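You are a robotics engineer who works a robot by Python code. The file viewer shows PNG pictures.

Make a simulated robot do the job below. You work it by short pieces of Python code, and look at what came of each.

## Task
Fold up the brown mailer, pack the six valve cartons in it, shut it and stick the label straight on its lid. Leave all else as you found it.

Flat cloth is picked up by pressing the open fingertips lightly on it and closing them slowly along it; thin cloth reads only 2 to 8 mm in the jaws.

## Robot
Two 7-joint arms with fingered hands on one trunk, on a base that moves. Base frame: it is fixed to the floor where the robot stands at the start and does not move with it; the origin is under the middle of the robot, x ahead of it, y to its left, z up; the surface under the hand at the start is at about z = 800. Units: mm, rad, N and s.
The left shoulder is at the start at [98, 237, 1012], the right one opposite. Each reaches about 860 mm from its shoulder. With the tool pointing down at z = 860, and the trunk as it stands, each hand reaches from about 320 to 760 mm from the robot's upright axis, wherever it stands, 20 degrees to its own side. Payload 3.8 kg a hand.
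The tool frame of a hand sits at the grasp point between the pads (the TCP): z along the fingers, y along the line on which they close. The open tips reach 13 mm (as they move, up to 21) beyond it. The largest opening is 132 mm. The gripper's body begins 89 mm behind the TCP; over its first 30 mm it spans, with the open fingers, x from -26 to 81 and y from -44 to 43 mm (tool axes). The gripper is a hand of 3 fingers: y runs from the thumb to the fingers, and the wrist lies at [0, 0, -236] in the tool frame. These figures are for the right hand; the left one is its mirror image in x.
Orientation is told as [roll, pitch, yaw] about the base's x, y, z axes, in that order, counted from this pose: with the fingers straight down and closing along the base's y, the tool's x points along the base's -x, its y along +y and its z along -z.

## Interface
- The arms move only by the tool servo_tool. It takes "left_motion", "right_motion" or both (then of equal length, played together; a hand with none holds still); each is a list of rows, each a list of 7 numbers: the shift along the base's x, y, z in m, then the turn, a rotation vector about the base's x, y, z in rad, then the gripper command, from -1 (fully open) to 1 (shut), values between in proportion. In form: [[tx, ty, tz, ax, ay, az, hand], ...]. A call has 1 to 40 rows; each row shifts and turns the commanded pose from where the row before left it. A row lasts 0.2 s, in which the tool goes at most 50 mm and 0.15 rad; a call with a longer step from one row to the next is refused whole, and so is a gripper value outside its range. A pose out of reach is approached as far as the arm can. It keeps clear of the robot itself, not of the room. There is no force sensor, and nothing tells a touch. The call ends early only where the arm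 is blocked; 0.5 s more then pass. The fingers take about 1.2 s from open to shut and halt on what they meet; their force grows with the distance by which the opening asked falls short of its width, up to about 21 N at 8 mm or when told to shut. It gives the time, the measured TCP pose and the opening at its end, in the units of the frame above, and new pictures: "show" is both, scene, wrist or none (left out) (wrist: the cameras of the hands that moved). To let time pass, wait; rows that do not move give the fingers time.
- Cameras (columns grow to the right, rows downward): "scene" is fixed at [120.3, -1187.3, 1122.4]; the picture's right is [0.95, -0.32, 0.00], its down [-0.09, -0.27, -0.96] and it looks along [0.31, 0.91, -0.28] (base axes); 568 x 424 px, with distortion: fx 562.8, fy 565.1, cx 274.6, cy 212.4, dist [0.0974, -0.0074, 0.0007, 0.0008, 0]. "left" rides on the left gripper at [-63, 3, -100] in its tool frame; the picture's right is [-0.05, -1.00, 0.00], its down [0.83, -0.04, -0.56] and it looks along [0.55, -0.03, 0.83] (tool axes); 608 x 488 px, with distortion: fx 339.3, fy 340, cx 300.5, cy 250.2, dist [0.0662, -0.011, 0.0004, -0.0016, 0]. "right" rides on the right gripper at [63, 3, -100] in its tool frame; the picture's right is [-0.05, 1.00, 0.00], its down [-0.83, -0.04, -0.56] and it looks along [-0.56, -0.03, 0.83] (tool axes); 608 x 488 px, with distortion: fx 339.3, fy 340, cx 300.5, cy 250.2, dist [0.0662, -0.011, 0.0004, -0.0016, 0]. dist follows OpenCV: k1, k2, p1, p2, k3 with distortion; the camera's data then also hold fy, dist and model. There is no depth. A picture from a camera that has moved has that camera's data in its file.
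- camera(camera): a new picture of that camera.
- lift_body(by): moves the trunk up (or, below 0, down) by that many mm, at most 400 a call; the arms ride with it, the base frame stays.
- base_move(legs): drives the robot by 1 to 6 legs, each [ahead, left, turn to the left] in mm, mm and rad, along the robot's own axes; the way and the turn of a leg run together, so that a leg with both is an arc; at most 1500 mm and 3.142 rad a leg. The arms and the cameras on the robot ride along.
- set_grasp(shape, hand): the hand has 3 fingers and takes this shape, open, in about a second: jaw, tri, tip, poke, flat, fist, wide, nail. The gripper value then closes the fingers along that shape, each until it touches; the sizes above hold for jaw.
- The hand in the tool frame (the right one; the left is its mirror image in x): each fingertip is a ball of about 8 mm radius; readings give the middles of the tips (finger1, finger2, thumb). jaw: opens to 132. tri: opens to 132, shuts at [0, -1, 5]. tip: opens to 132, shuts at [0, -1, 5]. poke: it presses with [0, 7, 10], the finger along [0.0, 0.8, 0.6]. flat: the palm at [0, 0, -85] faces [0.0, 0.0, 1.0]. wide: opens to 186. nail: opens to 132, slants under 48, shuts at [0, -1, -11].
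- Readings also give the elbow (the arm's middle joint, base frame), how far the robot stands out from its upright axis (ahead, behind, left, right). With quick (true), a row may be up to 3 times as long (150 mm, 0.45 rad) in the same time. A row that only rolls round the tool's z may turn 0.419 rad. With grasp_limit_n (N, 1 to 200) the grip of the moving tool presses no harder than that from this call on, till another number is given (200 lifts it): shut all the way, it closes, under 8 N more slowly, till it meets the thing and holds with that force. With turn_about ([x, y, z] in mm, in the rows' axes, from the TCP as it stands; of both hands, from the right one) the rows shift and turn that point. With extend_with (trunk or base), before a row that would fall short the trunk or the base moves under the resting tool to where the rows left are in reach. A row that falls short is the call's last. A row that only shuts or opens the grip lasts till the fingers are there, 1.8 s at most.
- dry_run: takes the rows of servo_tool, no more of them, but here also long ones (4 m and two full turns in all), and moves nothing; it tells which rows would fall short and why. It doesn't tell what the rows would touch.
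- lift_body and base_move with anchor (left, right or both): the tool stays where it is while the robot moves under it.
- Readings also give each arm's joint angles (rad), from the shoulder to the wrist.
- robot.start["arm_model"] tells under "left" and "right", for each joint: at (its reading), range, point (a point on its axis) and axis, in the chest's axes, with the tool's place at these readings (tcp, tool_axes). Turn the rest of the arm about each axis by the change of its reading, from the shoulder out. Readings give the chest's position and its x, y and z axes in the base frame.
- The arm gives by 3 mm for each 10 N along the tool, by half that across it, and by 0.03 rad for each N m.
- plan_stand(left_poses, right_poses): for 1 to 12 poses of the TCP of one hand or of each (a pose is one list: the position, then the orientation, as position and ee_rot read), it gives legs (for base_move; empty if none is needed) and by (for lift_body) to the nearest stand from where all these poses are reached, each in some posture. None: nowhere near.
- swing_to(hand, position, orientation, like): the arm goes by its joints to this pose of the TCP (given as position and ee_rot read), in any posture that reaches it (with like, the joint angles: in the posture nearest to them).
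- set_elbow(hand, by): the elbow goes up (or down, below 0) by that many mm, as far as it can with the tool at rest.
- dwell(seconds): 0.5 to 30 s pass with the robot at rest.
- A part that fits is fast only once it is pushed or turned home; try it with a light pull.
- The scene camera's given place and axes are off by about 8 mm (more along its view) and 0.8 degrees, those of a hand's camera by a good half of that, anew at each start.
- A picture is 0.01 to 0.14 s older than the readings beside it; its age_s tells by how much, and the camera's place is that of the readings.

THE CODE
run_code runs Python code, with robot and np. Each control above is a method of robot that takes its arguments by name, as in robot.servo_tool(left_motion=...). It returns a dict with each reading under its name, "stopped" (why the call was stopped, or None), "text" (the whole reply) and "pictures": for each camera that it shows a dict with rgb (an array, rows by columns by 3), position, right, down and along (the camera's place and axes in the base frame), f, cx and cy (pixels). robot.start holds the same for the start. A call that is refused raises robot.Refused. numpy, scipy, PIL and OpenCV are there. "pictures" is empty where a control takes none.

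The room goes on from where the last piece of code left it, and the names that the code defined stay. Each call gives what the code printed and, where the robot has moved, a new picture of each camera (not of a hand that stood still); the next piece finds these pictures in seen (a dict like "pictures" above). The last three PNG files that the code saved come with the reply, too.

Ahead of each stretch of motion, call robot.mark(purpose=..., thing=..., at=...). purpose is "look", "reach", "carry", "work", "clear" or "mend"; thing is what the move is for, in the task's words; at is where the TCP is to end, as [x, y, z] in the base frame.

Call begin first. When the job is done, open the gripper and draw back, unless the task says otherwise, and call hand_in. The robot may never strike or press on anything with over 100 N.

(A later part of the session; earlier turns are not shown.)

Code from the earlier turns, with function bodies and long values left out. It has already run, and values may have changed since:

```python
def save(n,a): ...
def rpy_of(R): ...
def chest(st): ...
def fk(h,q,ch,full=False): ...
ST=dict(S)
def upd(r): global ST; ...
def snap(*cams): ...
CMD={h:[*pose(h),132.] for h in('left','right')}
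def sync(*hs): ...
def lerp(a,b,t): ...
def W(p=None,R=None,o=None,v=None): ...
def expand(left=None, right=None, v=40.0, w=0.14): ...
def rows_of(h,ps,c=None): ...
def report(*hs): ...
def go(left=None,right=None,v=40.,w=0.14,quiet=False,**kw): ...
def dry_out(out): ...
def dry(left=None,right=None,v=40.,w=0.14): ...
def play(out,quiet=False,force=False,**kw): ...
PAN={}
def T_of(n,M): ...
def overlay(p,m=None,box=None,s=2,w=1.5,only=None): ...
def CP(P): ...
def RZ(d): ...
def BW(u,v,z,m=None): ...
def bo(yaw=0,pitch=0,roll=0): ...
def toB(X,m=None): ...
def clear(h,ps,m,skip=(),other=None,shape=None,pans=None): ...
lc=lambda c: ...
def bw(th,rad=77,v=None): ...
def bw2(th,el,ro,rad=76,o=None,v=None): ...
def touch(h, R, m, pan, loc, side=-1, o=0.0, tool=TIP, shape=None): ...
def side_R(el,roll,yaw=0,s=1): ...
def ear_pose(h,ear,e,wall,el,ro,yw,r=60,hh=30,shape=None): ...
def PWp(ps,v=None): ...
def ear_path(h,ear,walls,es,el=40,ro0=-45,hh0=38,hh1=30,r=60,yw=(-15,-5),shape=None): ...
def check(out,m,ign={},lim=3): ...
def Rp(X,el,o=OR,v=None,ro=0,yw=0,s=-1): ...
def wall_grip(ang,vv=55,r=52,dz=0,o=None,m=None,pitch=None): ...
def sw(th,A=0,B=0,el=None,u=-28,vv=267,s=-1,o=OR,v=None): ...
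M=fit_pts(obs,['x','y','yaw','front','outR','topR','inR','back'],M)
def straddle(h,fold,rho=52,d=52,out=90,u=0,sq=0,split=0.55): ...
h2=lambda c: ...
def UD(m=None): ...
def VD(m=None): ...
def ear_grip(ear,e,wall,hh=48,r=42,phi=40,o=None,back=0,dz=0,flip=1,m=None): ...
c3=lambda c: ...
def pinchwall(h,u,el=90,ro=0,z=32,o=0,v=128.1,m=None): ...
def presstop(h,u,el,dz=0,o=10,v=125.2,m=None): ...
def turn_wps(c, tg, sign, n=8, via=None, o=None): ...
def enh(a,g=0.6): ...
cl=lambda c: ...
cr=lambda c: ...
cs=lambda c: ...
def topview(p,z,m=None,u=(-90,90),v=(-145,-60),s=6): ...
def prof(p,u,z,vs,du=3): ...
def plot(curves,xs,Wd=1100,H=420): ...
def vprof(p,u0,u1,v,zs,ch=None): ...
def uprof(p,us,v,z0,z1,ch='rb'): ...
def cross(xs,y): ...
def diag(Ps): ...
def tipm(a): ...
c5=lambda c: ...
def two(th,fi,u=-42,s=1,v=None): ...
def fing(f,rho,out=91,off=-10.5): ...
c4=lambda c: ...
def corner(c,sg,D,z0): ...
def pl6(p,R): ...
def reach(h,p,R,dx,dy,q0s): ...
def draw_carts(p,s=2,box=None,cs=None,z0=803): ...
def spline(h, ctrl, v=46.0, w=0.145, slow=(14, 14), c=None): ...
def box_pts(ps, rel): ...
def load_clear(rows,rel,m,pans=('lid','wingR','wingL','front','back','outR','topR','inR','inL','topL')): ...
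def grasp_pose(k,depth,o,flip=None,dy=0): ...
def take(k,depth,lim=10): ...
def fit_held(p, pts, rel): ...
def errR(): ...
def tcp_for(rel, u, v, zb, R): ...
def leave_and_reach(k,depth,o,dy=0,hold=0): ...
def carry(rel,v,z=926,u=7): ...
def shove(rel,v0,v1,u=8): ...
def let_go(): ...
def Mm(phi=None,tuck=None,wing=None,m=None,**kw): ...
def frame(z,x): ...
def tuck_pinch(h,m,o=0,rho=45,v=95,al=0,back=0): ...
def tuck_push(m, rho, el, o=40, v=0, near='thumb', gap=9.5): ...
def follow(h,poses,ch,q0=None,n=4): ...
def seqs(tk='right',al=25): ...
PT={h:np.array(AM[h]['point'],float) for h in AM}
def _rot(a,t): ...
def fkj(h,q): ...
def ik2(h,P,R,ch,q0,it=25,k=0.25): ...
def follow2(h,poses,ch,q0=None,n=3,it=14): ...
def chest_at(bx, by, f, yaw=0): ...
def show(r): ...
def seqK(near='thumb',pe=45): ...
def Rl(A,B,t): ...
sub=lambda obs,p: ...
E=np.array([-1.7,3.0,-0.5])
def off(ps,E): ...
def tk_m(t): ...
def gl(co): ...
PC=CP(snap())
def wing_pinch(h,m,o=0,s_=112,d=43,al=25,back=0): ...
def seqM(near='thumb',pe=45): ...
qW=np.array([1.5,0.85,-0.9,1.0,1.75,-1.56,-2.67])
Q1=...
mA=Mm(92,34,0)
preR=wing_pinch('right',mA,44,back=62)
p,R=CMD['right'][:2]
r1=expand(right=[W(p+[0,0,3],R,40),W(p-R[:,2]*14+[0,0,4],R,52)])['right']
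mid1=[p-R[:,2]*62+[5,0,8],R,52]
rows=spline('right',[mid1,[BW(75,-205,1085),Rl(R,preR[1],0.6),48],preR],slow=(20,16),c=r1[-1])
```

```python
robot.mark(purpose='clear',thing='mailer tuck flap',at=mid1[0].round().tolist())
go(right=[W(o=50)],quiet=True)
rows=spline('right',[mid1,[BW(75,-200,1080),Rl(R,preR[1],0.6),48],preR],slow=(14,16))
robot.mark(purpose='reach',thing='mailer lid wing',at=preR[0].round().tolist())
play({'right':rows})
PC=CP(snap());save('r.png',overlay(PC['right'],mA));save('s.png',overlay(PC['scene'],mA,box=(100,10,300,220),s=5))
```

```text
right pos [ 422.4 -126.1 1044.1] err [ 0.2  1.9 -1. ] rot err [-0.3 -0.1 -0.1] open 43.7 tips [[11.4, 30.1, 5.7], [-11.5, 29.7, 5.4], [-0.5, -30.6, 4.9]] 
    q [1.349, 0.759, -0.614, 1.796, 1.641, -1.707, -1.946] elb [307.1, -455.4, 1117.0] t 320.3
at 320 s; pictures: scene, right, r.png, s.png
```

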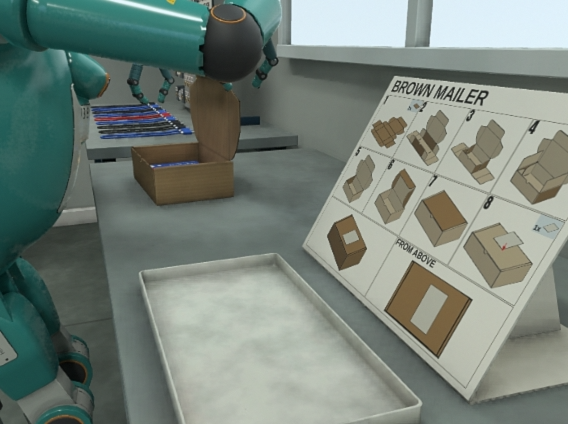

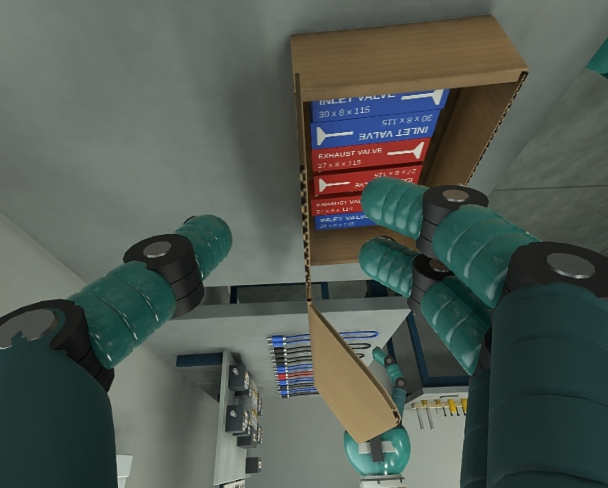

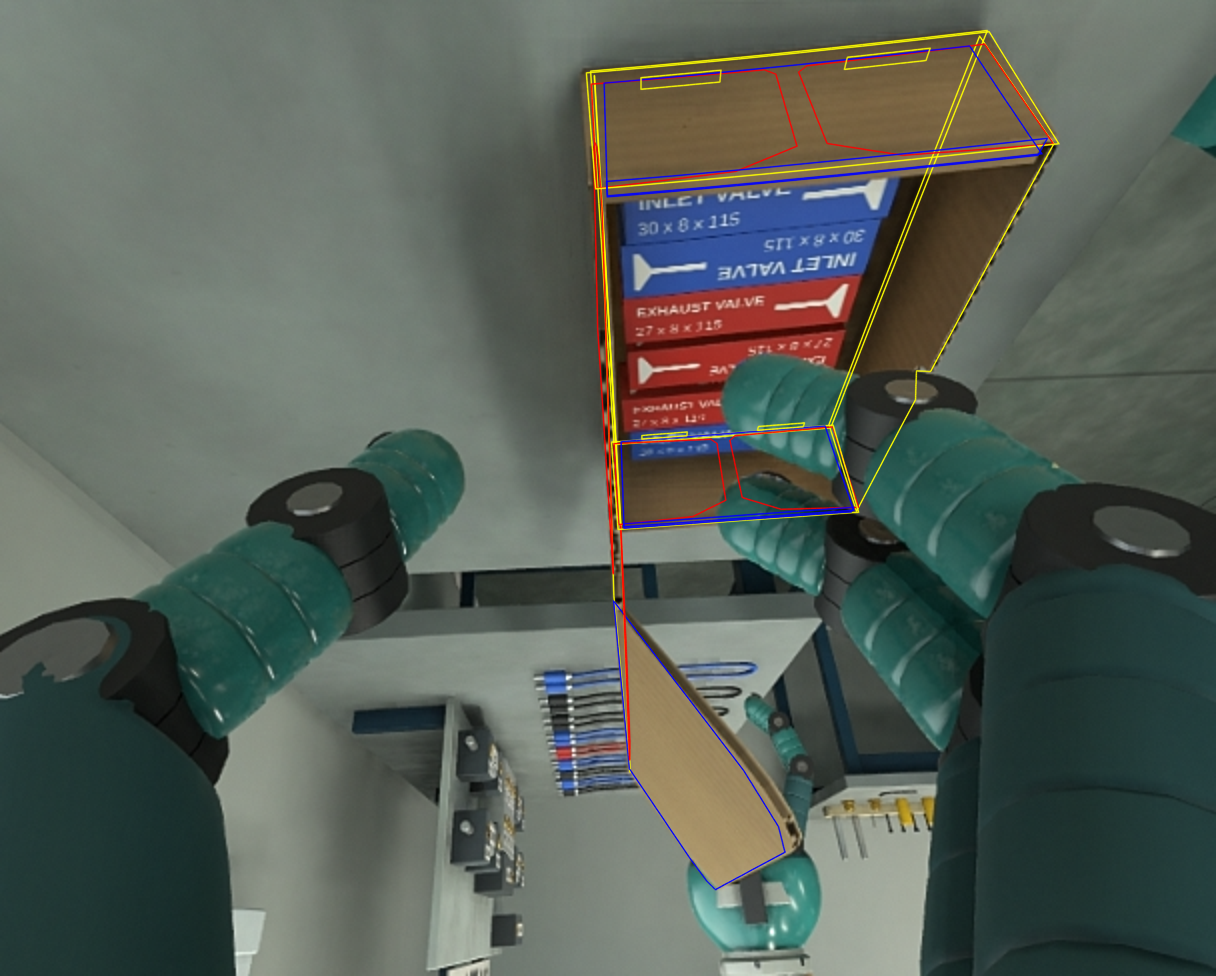

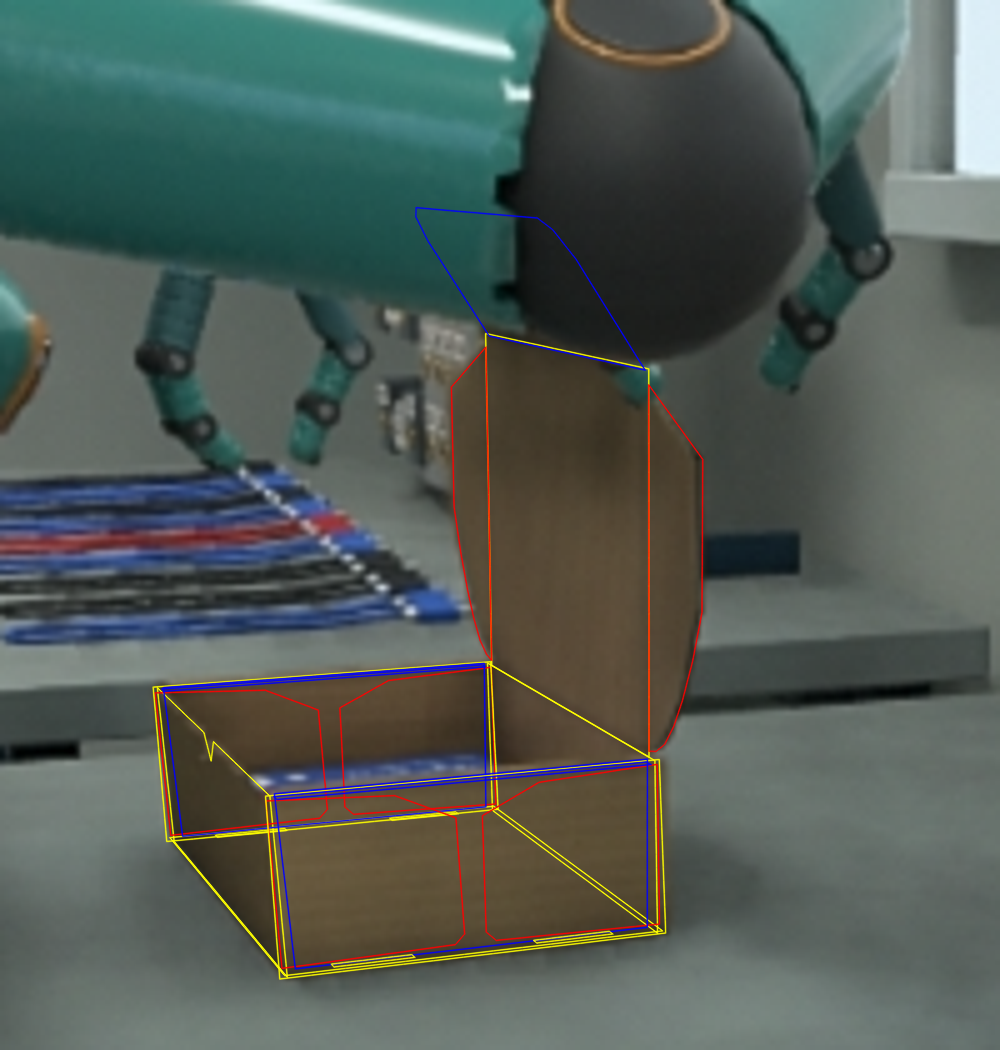

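```python
mA=Mm(92,37,0)
B=BW(-528,0,0);print(B)
q=np.array(ST['right_joint angles'])
for t in np.linspace(0,1,6):
    ch=chest_at(-16.8+(B[0]+16.8)*t,-84.5+(B[1]+84.5)*t,0,3.8*t);q,e,mg,j,el=ik2('right',preR[0],preR[1],ch,q);print(round(e,1),round(mg,2),j,q.round(2),np.linalg.norm(preR[0]-preR[1][:,2]*236-(ch[1]@PT['right'][1]+ch[0])).round())
preL=wing_pinch('left',mA,44,back=62)
qL,e,mg,j,el=ik2('left',preL[0],preL[1],ch,q);print(qL.round(2),e,mg)
q0=np.array(ST['left_joint angles'])
for t in np.linspace(0,1,13):
    p_,Q_=fk('left',q0+(qL-q0)*t,ch);print(p_.round(),Q_[:,2].round(2),clear('left',[p_,Q_,30],mA)[0])
```

```text
[-206.00040368   18.17468713    0.        ]
0.9 0.6 6 [ 1.57  0.97 -0.98  1.8   1.86 -1.41 -2.01] 430.0
0.9 0.58 6 [ 1.59  0.99 -1.01  1.67  1.9  -1.42 -2.15] 460.0
0.9 0.53 6 [ 1.58  0.98 -1.01  1.51  1.91 -1.47 -2.28] 491.0
0.9 0.48 6 [ 1.59  0.95 -1.    1.33  1.9  -1.53 -2.41] 524.0
0.9 0.41 6 [ 1.61  0.9  -0.99  1.11  1.88 -1.59 -2.56] 558.0
0.9 0.27 7 [ 1.65  0.82 -0.98  0.81  1.83 -1.67 -2.74] 592.0
[ 1.65  0.82 -0.98  0.83  1.83 -1.66 -2.73] 0.27708524030257414 0.27578503754438843
[ 90. 454. 973.] [-0.  0. -1.] ('table', (159.3, 'f2tip'))
[159. 383. 997.] [ 0.2  -0.38 -0.9 ] ('table', (176.7, 'f1tip'))
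[ 236.  339. 1057.] [ 0.42 -0.63 -0.65] ('wingL', (164.6, 'thtip'))
[ 311.  334. 1131.] [ 0.63 -0.7  -0.33] ('wingL', (149.9, 'f1tip'))
[ 379.  366. 1194.] [ 0.81 -0.59 -0.06] ('wingL', (182.6, 'f12'))
[ 436.  419. 1227.] [ 0.93 -0.36  0.09] ('wingL', (225.0, 'f11'))
[ 481.  473. 1223.] [ 0.99 -0.11  0.08] ('wingL', (255.6, 'f11'))
[ 511.  507. 1185.] [ 0.99  0.08 -0.09] ('wingL', (263.7, 'f11'))
[ 524.  506. 1128.] [ 0.93  0.15 -0.34] ('wingL', (241.8, 'f21'))
[ 518.  470. 1073.] [ 0.79  0.1  -0.61] ('wingL', (192.8, 'f21'))
[ 493.  406. 1034.] [ 0.57 -0.06 -0.82] ('wingL', (125.8, 'f21'))
[ 450.  327. 1024.] [ 0.3  -0.25 -0.92] ('wingL', (55.5, 'f22'))
[ 396.  251. 1045.] [-0.   -0.42 -0.91] ('wingL', (29.3, 'f1tip'))
at 320 s; pictures: none, as the robot has not moved
```

```python
x0,y0,h0=ST['robot x, y, heading'];turn=np.radians(M['yaw'])-h0
d=RZ(-np.degrees(h0+turn/2))@np.array([B[0]-x0,B[1]-y0,0]);print(d,turn)
robot.mark(purpose='reach',thing='mailer lid wing',at=preR[0].round().tolist())
r=upd(robot.base_move(legs=[[float(d[0]),float(d[1]),float(turn)]],anchor='right'))
print(r['text'].split('\n')[0]);print(ST['robot x, y, heading'],ST['chest position']);report()
```

```text
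[-185.34705151  109.83767377    0.        ] 0.0663331897653116
t: 325.5
[-205.2, 21.3, 0.069] [-211.1, 19.3, 1170.1]
left pos [ 90.3 453.2 973.5] err [-217.4  122.1    0.2] rot err [-0.1 -0.   3.8] open 30.0 tips [[-12.0, 23.1, 5.7], [11.5, 23.4, 4.9], [0.1, -23.2, 3.2]] 
    q [0.559, 1.951, -0.435, 2.152, -1.299, 1.309, 0.801] elb [-180.1, 562.3, 1277.8] t 325.5
right pos [ 419.6 -126.5 1043.6] err [-2.6  1.5 -1.5] rot err [ 0.2 -0.1 -0.1] open 43.7 tips [[11.4, 30.1, 5.7], [-11.5, 29.7, 5.4], [-0.5, -30.6, 4.9]] 
    q [1.546, 0.738, -0.639, 0.831, 1.546, -1.789, -2.71] elb [157.6, -303.4, 1167.5] t 325.5
at 325 s; pictures: scene, left
```

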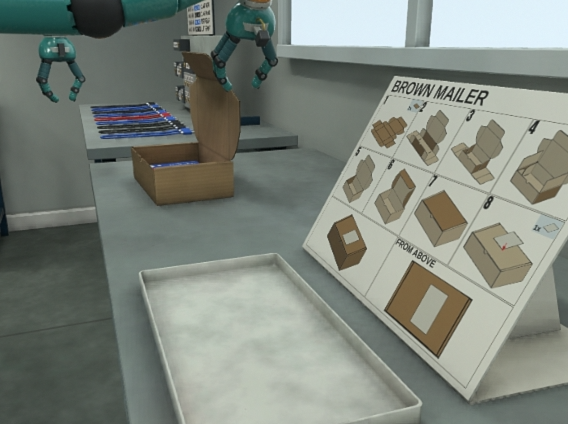

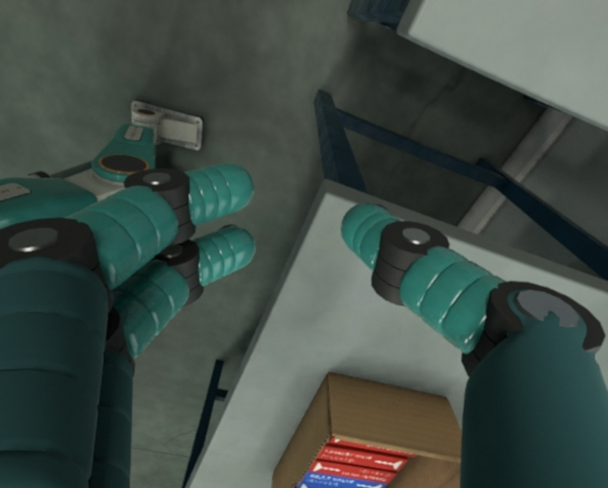

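```python
sync('left')
ch=chest(ST)
endL=np.array([320,335,1085.])
qL,e,mg,j,el=ik2('left',endL,preL[1],ch,np.array(ST['right_joint angles']),it=40);print(qL.round(2),e,mg,el)
print(clear('left',[endL,preL[1],30],mA)[:2])
robot.mark(purpose='reach',thing='mailer lid wing',at=endL.tolist())
try:
    r=upd(robot.swing_to(hand='left',position=endL.tolist(),orientation=[float(x) for x in rpy_of(preL[1])],like=[float(x) for x in qL]))
    print(r['text'].split('\n')[0]);CMD['left'][0]=endL;CMD['left'][1]=preL[1];report()
except robot.Refused as ex: print('refused',ex)
```

```text
[ 1.57  1.18 -0.96  1.19  1.98 -1.7  -2.68] 0.31990044397246126 0.3079736167426592 [  37.91956524  491.69178725 1217.94570626]
[('wingL', (115.8, 'thtip')), ('tuck', (153.3, 'thtip'))]
t: 331.0
left pos [ 320.1  335.5 1084.2] err [ 0.1  0.5 -0.8] rot err [0.1 0.  0. ] open 30.2 tips [[-12.0, 23.1, 5.7], [11.5, 23.4, 4.9], [-0.1, -23.5, 4.2]] 
    q [1.548, 1.168, -0.932, 1.187, 1.962, -1.709, -2.674] elb [37.5, 490.8, 1216.3] t 331.0
right pos [ 419.5 -126.4 1043.8] err [-2.7  1.6 -1.3] rot err [ 0.2 -0.1 -0.1] open 43.7 tips [[11.4, 30.1, 5.7], [-11.5, 29.7, 5.4], [-0.5, -30.6, 4.9]] 
    q [1.545, 0.735, -0.644, 0.822, 1.548, -1.784, -2.717] elb [159.3, -302.8, 1174.0] t 331.0
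at 331 s; pictures: scene, left
```

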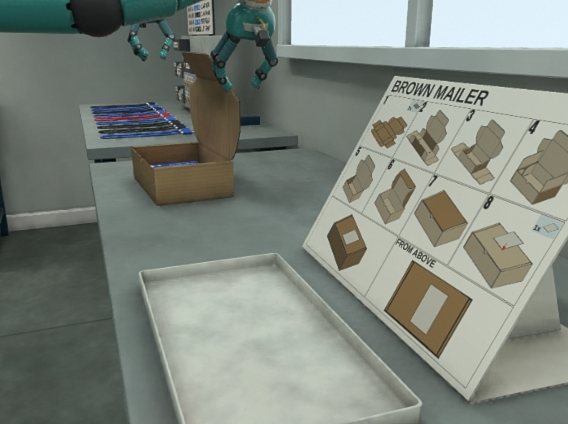

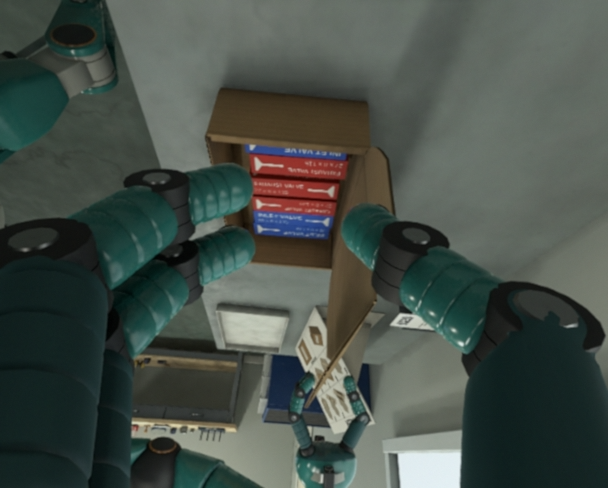

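```python
PC=CP(snap());save('r.png',overlay(PC['right'],mA,box=(270,0,550,270),s=4));save('l.png',overlay(PC['left'],mA,box=(190,70,420,290),s=5))
def both(f): return {h:f(h) for h in('left','right')}
st=[(92,0),(91.5,15),(90.5,30),(89,45),(87.5,60),(86,75),(84,88),(82,97),(74,97),(66,97),(58,96),(51,95),(45,94)]
seq=both(lambda h:[wing_pinch(h,mA,44,back=62)]+[wing_pinch(h,Mm(p_,37,w)) for p_,w in st]+[wing_pinch(h,Mm(45,37,92),25,back=45)])
r=robot.dry_run(**{h+'_motion':rows_of(h,seq[h]) for h in seq});print(r['text'].split('\n')[0])
for h in seq: print(h,[clear(h,x,Mm(p_,37,w),pans=[n for n in PAN if not n.startswith('wing')],other=y)[0] for x,y,(p_,w) in zip(seq[h][1:],seq['left' if h=='right' else 'right'][1:],st)])
```

```text
every row is in reach
left [('lid', (21.3, 'f2tip')), ('lid', (21.3, 'f2tip')), ('lid', (21.3, 'f2tip')), ('lid', (21.3, 'f2tip')), ('lid', (21.3, 'f2tip')), ('lid', (21.3, 'f2tip')), ('tuck', (18.5, 'palm')), ('tuck', (13.7, 'palm')), ('tuck', (13.7, 'palm')), ('tuck', (13.7, 'palm')), ('tuck', (14.3, 'palm')), ('tuck', (14.9, 'palm')), ('tuck', (15.5, 'palm'))]
right [('lid', (21.3, 'f2tip')), ('lid', (21.3, 'f2tip')), ('lid', (21.3, 'f2tip')), ('lid', (21.3, 'f2tip')), ('lid', (21.3, 'f2tip')), ('lid', (21.3, 'f2tip')), ('tuck', (18.5, 'palm')), ('tuck', (13.7, 'palm')), ('tuck', (13.7, 'palm')), ('tuck', (13.7, 'palm')), ('tuck', (14.3, 'palm')), ('tuck', (14.9, 'palm')), ('tuck', (15.5, 'palm'))]
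at 331 s; pictures: scene, r.png, l.png
```

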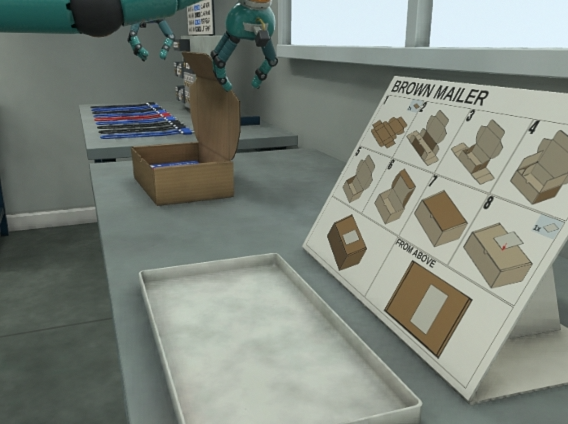

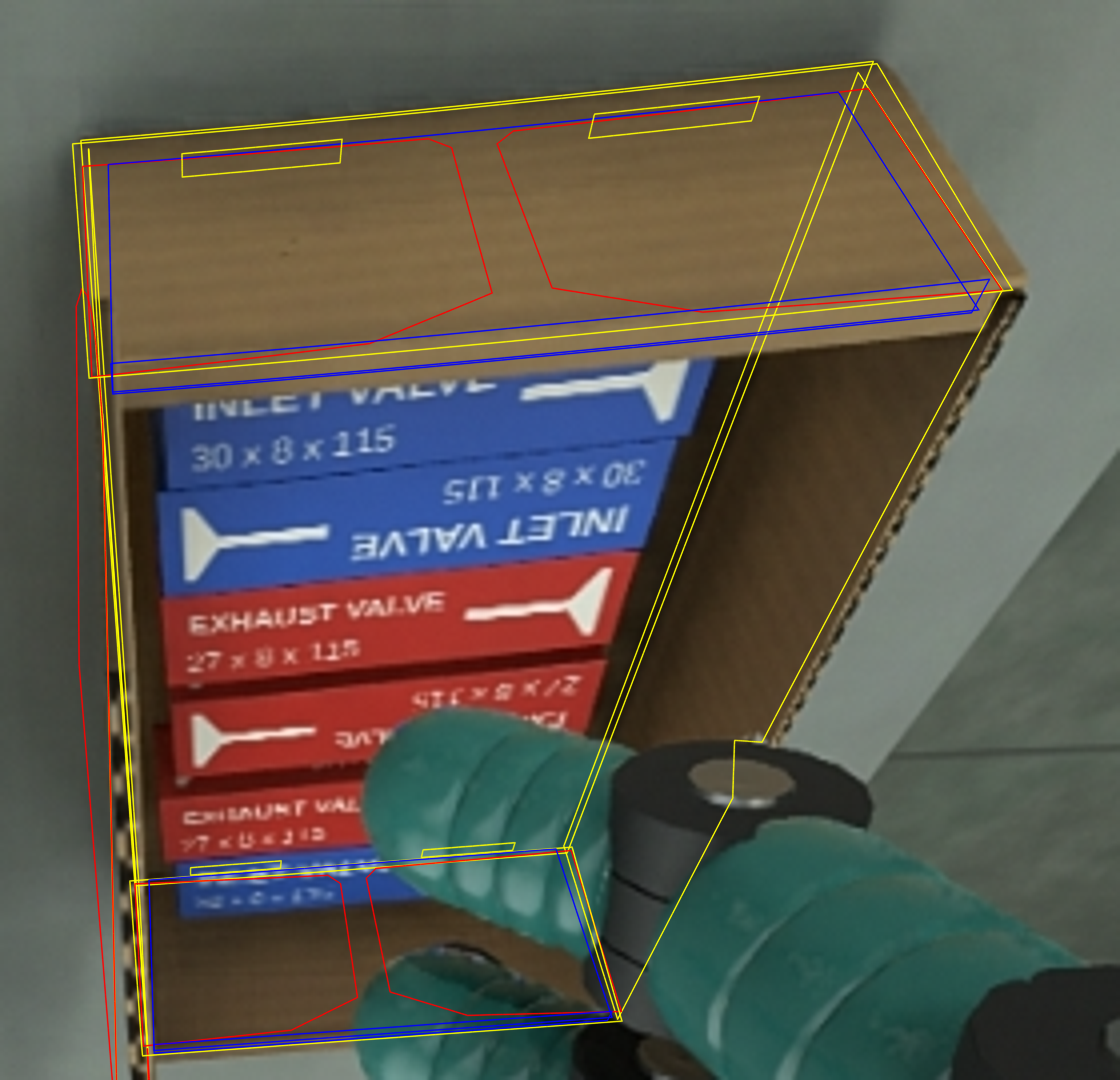

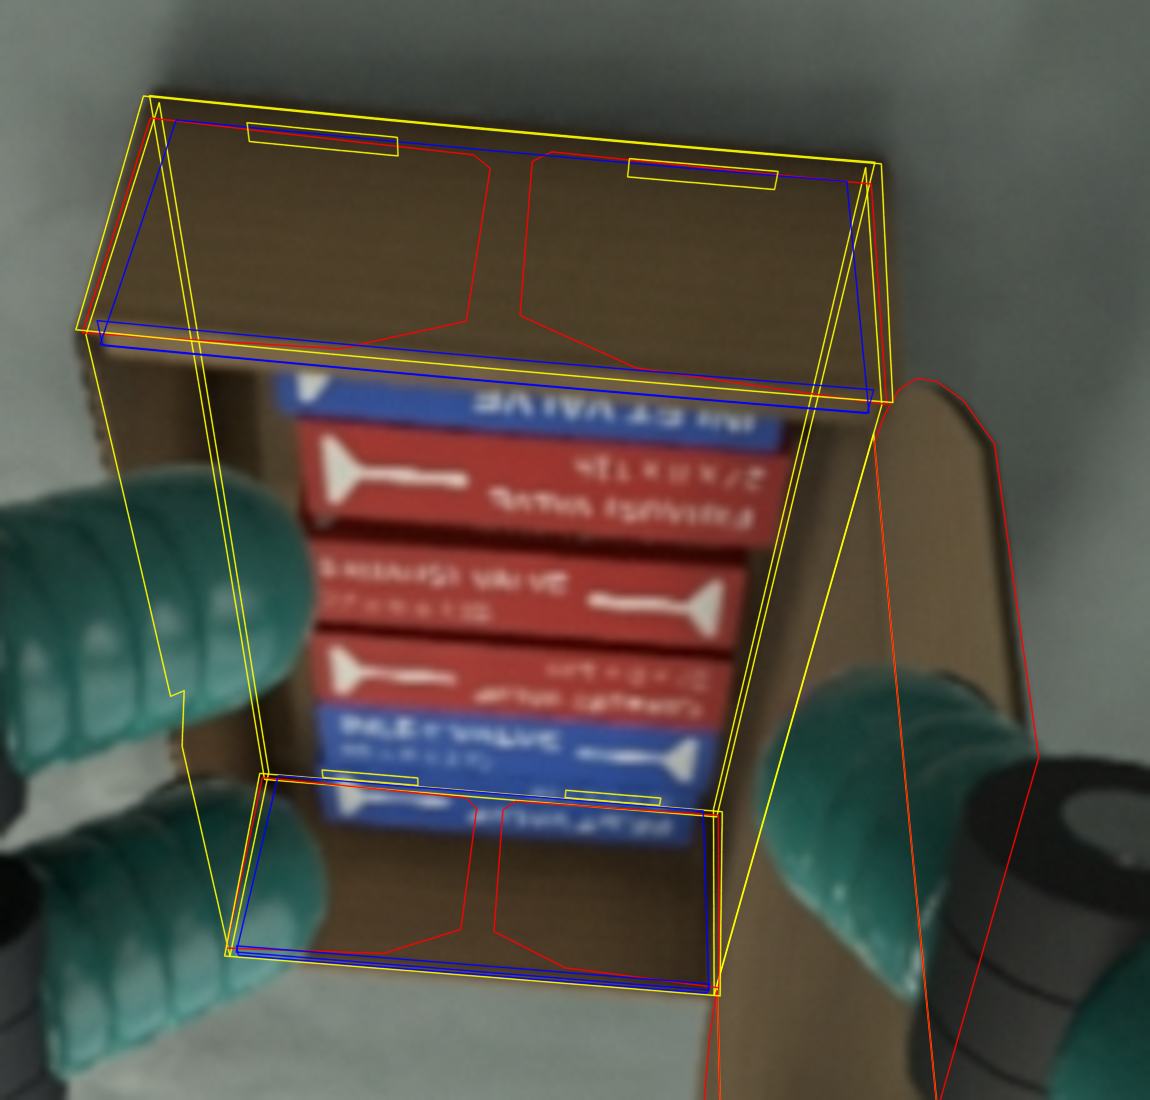

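```python
EH={'right':np.array([-0.4,1.6,-1.3]),'left':np.array([0.1,0.5,-0.8])}
mA=Mm(91.4,37,0)
gL=off(wing_pinch('left',mA,26),EH['left']);gR=off(wing_pinch('right',mA,26),EH['right'])
rl=spline('left',[[wing_pinch('left',mA,44,back=85)[0]+[-5,0,0],gL[1],44],[gL[0]-gL[1][:,2]*35,gL[1],42],gL],v=32,slow=(14,10))
n=len(rl);c0=CMD['right'];k=5
rr=[list(c0)]*(n-k)+[lerp(c0,gR,t) for t in (0.15,0.4,0.68,0.9,1.0)]
rr[-3][2]=42;rr[-2][2]=36
print(n);check({'left':rl,'right':rr},mA,lim=5)
robot.mark(purpose='reach',thing='mailer lid wings',at=gL[0].round().tolist())
play({'left':rl,'right':rr},quiet=True)
report()
PC=CP(snap());save('r.png',overlay(PC['right'],mA));save('l.png',overlay(PC['left'],mA))
```

```text
7
clearance [(11.2, 'right', 6, 'wingR', 'f2tip'), (11.7, 'left', 6, 'wingL', 'f2tip'), (14.8, 'left', 5, 'wingL', 'f2tip')]
left pos [392.5 225.7 988.1] err [-1.6  1.5 -1.7] rot err [ 0.1 -0.1 -0.1] open 24.5 tips [[-11.9, 20.2, 5.1], [12.4, 20.8, 4.1], [0.2, -21.6, 4.5]] 
    q [1.571, 0.819, -1.051, 0.942, 1.852, -1.51, -2.686] elb [106.2, 405.2, 1175.7] t 333.5
right pos [ 416.6 -103.   990.8] err [-1.   0.7  0.5] rot err [-0.  -0.1 -0.2] open 25.9 tips [[12.0, 20.4, 4.8], [-12.0, 21.4, 5.6], [0.0, -22.4, 4.3]] 
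    q [1.443, 0.705, -0.648, 0.927, 1.515, -1.693, -2.67] elb [153.8, -305.6, 1133.7] t 333.5
at 334 s; pictures: scene, right, left, r.png, l.png
```

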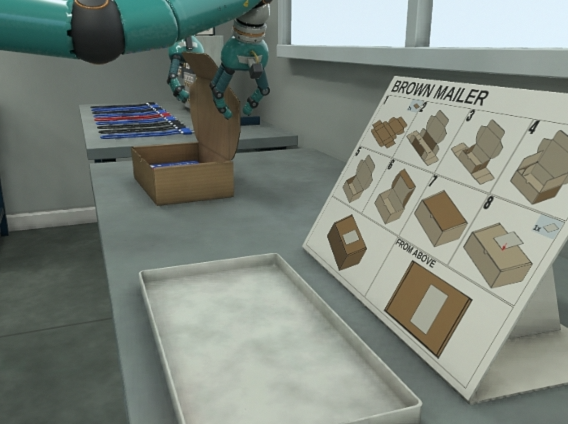

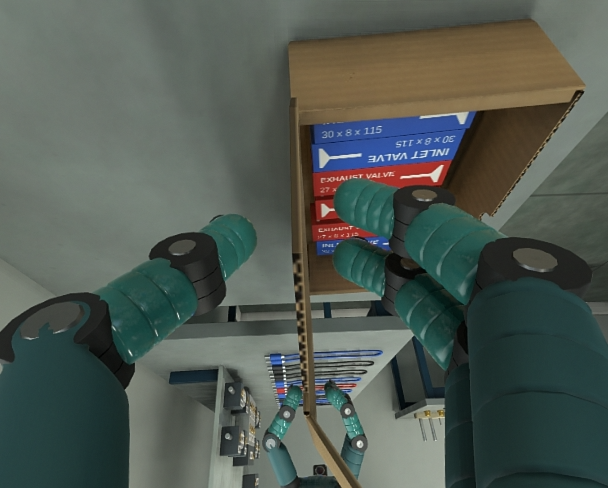

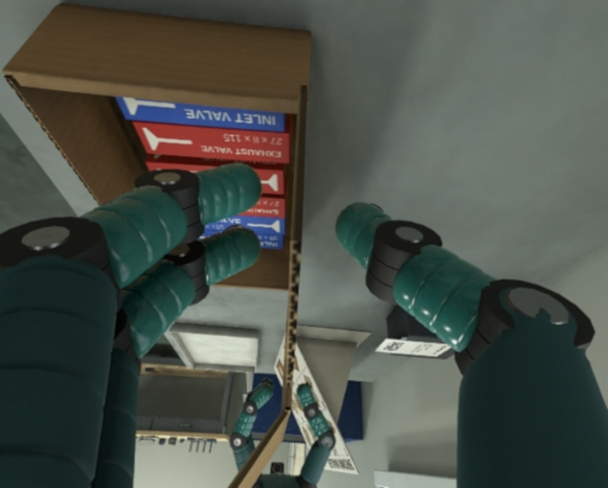

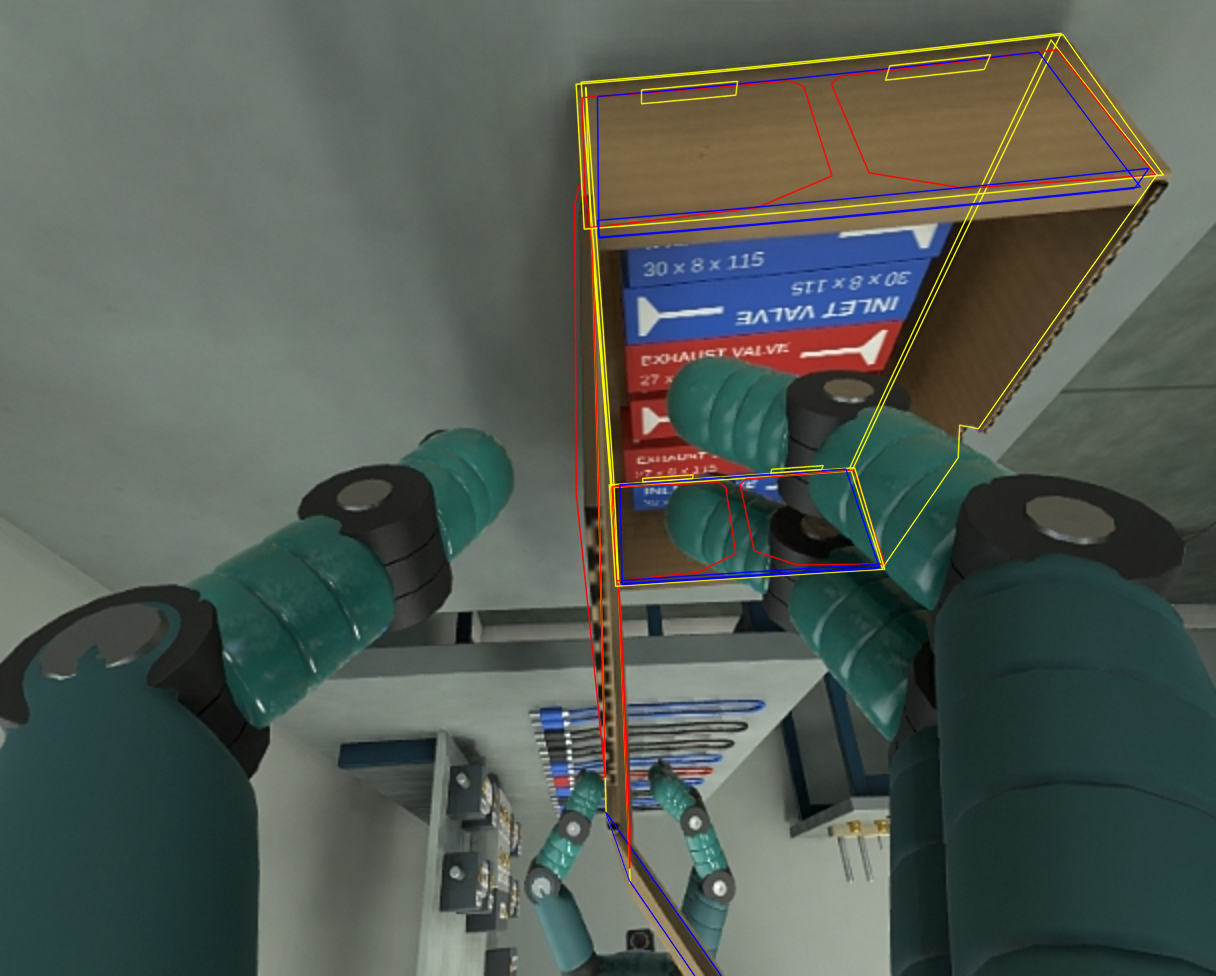

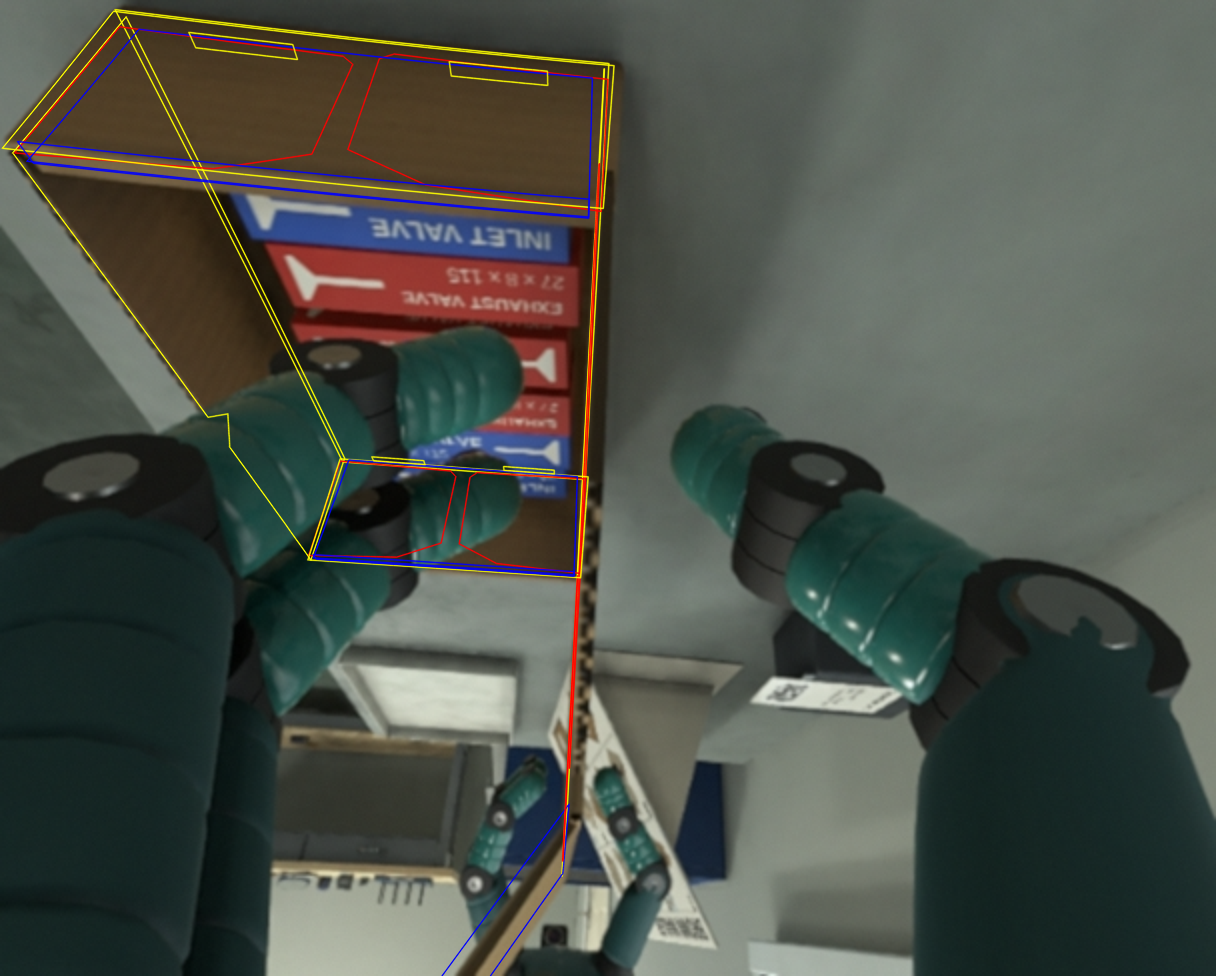

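```python
def wp_(h,phi,wp,wr,o=0,tk=37):
    a=wing_pinch(h,Mm(phi,tk,wp),o);b=wing_pinch(h,Mm(phi,tk,wr),o);return [a[0]-EH[h],b[1],o]
go(left=[W(o=0)],right=[W(o=0)],quiet=True)
print(ST['left_fingertips'],ST['right_fingertips'])
st=[(91.3,4,9),(91,9,19),(90.5,16,30),(90,26,42),(89.3,38,54)]
robot.mark(purpose='work',thing='mailer lid wings',at=wp_('right',*st[-1])[0].round().tolist())
go(left=[PWp(wp_('left',*x)) for x in st],right=[PWp(wp_('right',*x)) for x in st],quiet=True);report()
PC=CP(snap());m_=Mm(89.3,37,38);save('r.png',overlay(PC['right'],m_));save('l.png',overlay(PC['left'],m_))
```

```text
[[-12.6, 6.9, 5.2], [11.4, 7.4, 5.3], [0.3, -7.8, 2.5]] [[11.9, 7.4, 5.0], [-11.7, 6.6, 4.9], [-0.2, -7.3, 3.7]]
left pos [364.4 211.4 990. ] err [ 0.1 -1.5  0.5] rot err [-0.   0.  -0.2] open 0.1 tips [[-11.8, 5.5, 3.6], [11.7, 9.6, 5.2], [0.3, -7.8, 2.5]] 
    q [1.531, 1.07, -1.145, 1.667, 1.457, -1.183, -1.248] elb [60.5, 469.4, 1189.6] t 338.6
right pos [384.4 -95.4 990. ] err [-2.1  1.4  0. ] rot err [ 0.3 -0.6  0.4] open 0.0 tips [[11.6, 5.1, 3.8], [-12.7, 9.1, 6.1], [-0.2, -7.3, 3.7]] 
    q [1.218, 0.859, -0.611, 1.662, 1.183, -1.529, -1.349] elb [119.7, -370.3, 1093.6] t 338.6
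at 339 s; pictures: scene, right, left, r.png, l.png
```

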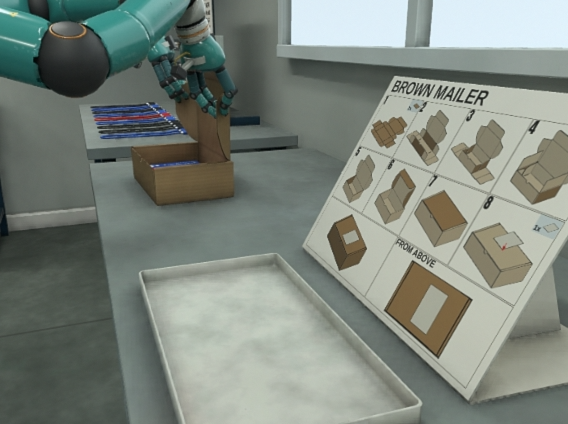

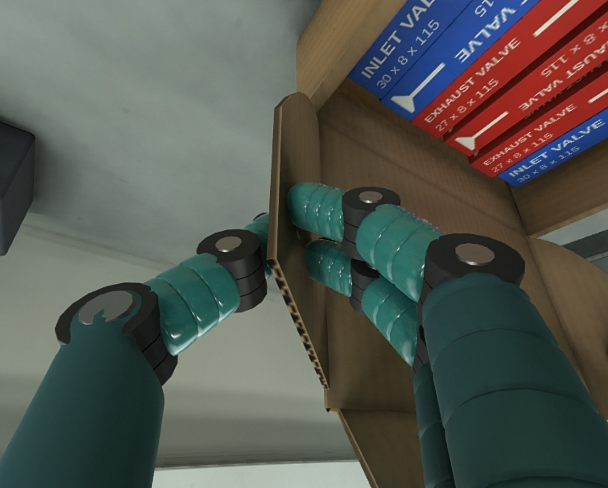

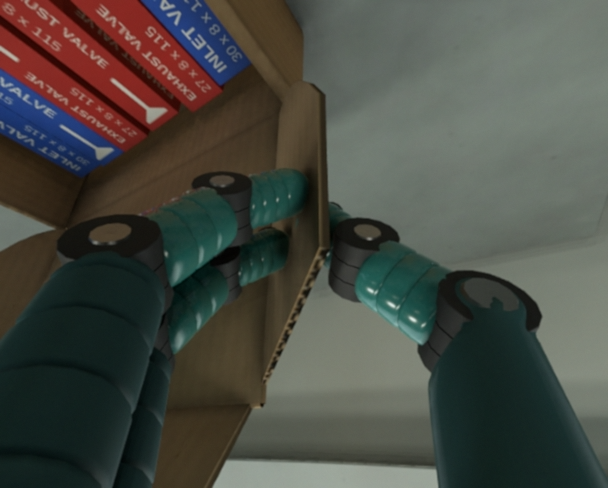

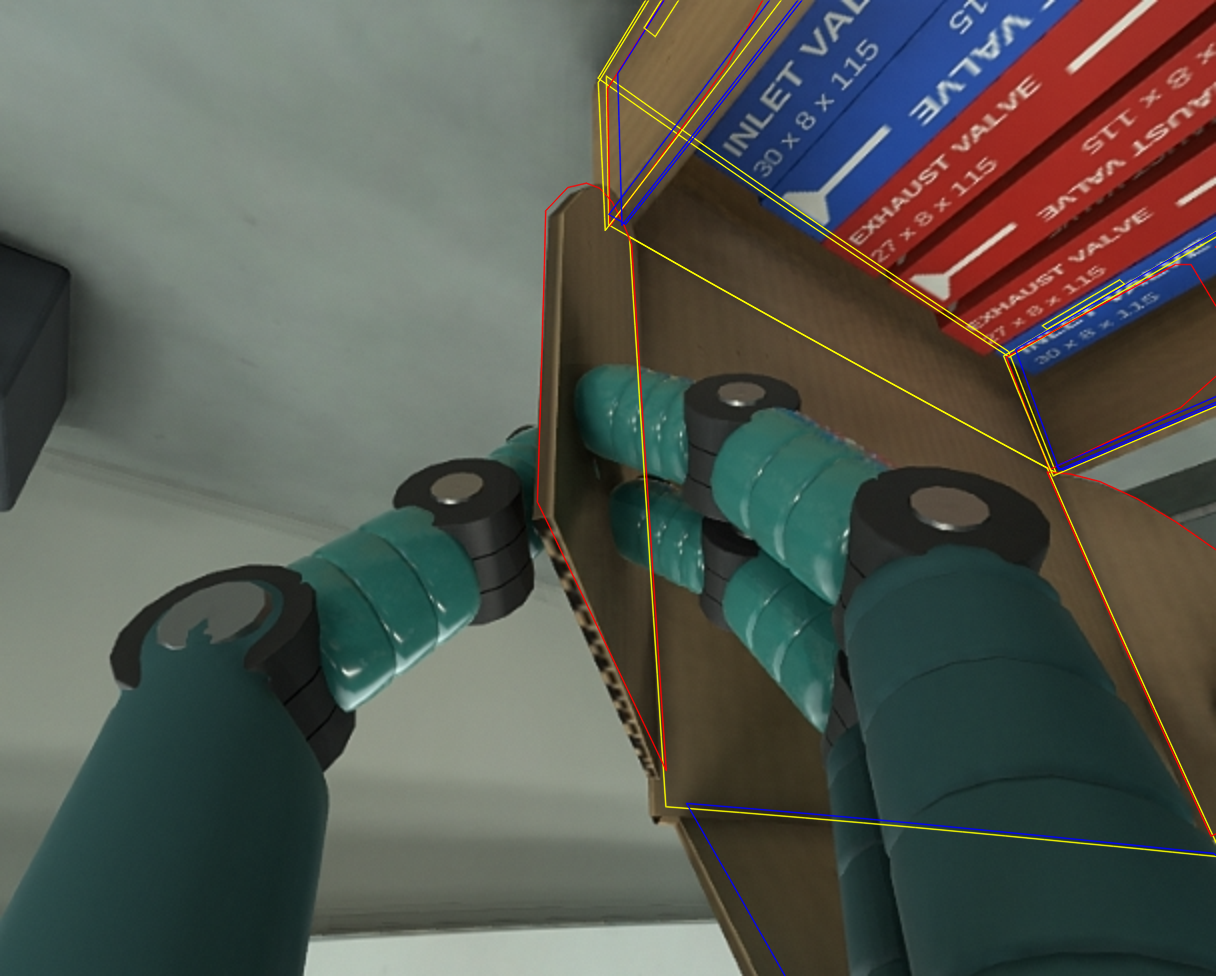

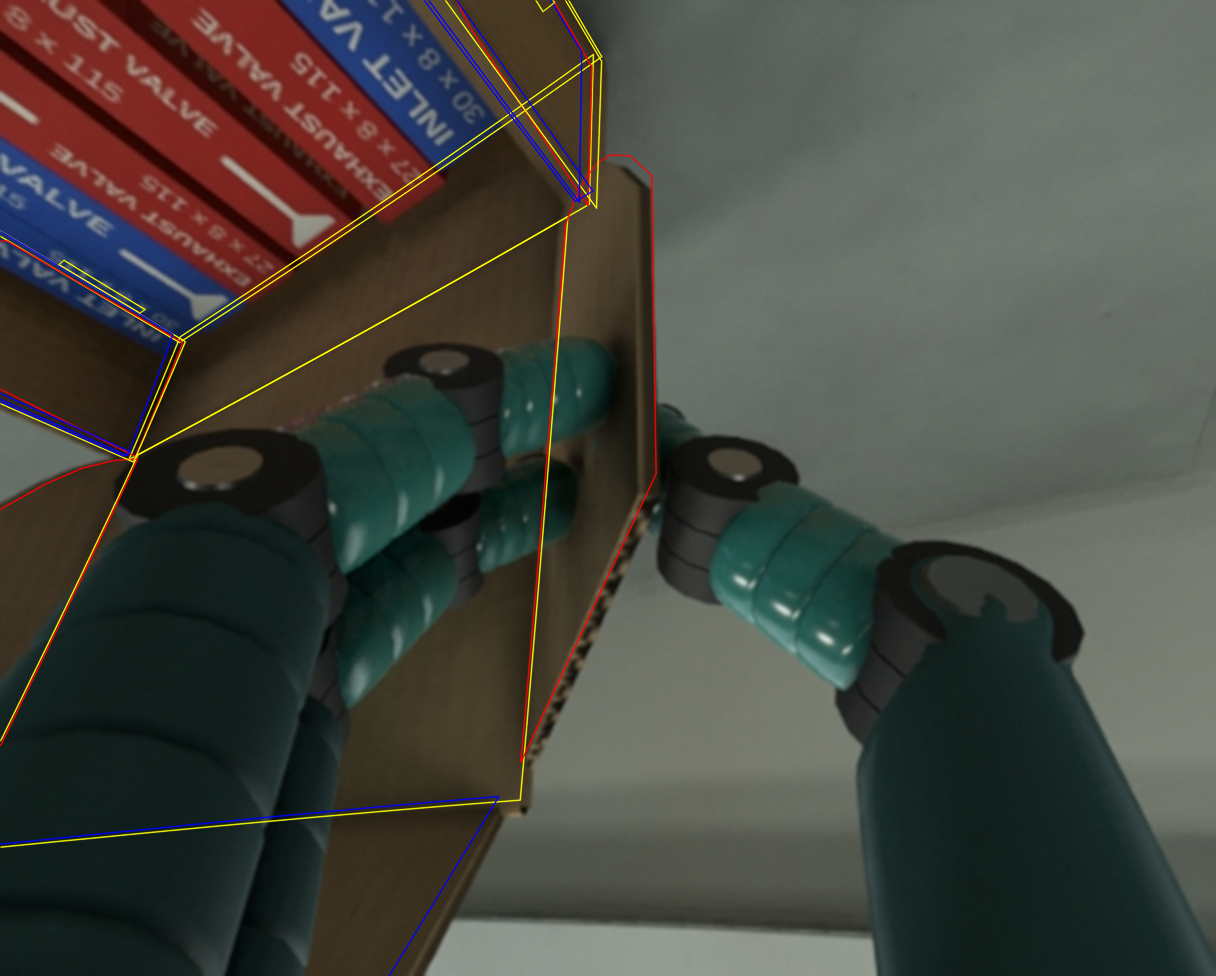

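```python
st=[(88.3,48,62),(87,59,70),(85.5,70,78),(83.5,80,85),(81,89,92),(78,94,96),(74,96,97)]
L_=[PWp(wp_('left',*x)) for x in st];R__=[PWp(wp_('right',*x)) for x in st]
assert dry(L_,R__)
robot.mark(purpose='work',thing='mailer lid wings',at=R__[-1][0].round().tolist())
go(left=L_,right=R__,quiet=True);report()
PC=CP(snap());m_=Mm(74,37,96);save('r.png',overlay(PC['right'],m_));save('l.png',overlay(PC['left'],m_))
```

```text
every row is in reach
left pos [322.7 171.6 974.9] err [-0.2  0.1  1.2] rot err [-0.   0.1 -0.2] open 0.7 tips [[-12.3, 5.8, 3.3], [11.9, 6.7, 5.4], [0.3, -7.8, 2.5]] 
    q [1.536, 0.923, -1.267, 2.056, 0.803, -1.503, 0.059] elb [84.0, 438.0, 1173.2] t 341.1
right pos [337.2 -62.2 975.6] err [-2.6 -0.6  1.4] rot err [ 0.1 -0.3 -0.2] open 0.0 tips [[11.7, 6.9, 4.0], [-11.1, 8.1, 4.7], [-0.2, -7.3, 3.7]] 
    q [1.161, 0.723, -0.791, 2.054, 0.565, -1.773, -0.267] elb [120.3, -335.1, 1054.2] t 341.1
at 341 s; pictures: scene, right, left, r.png, l.png
```

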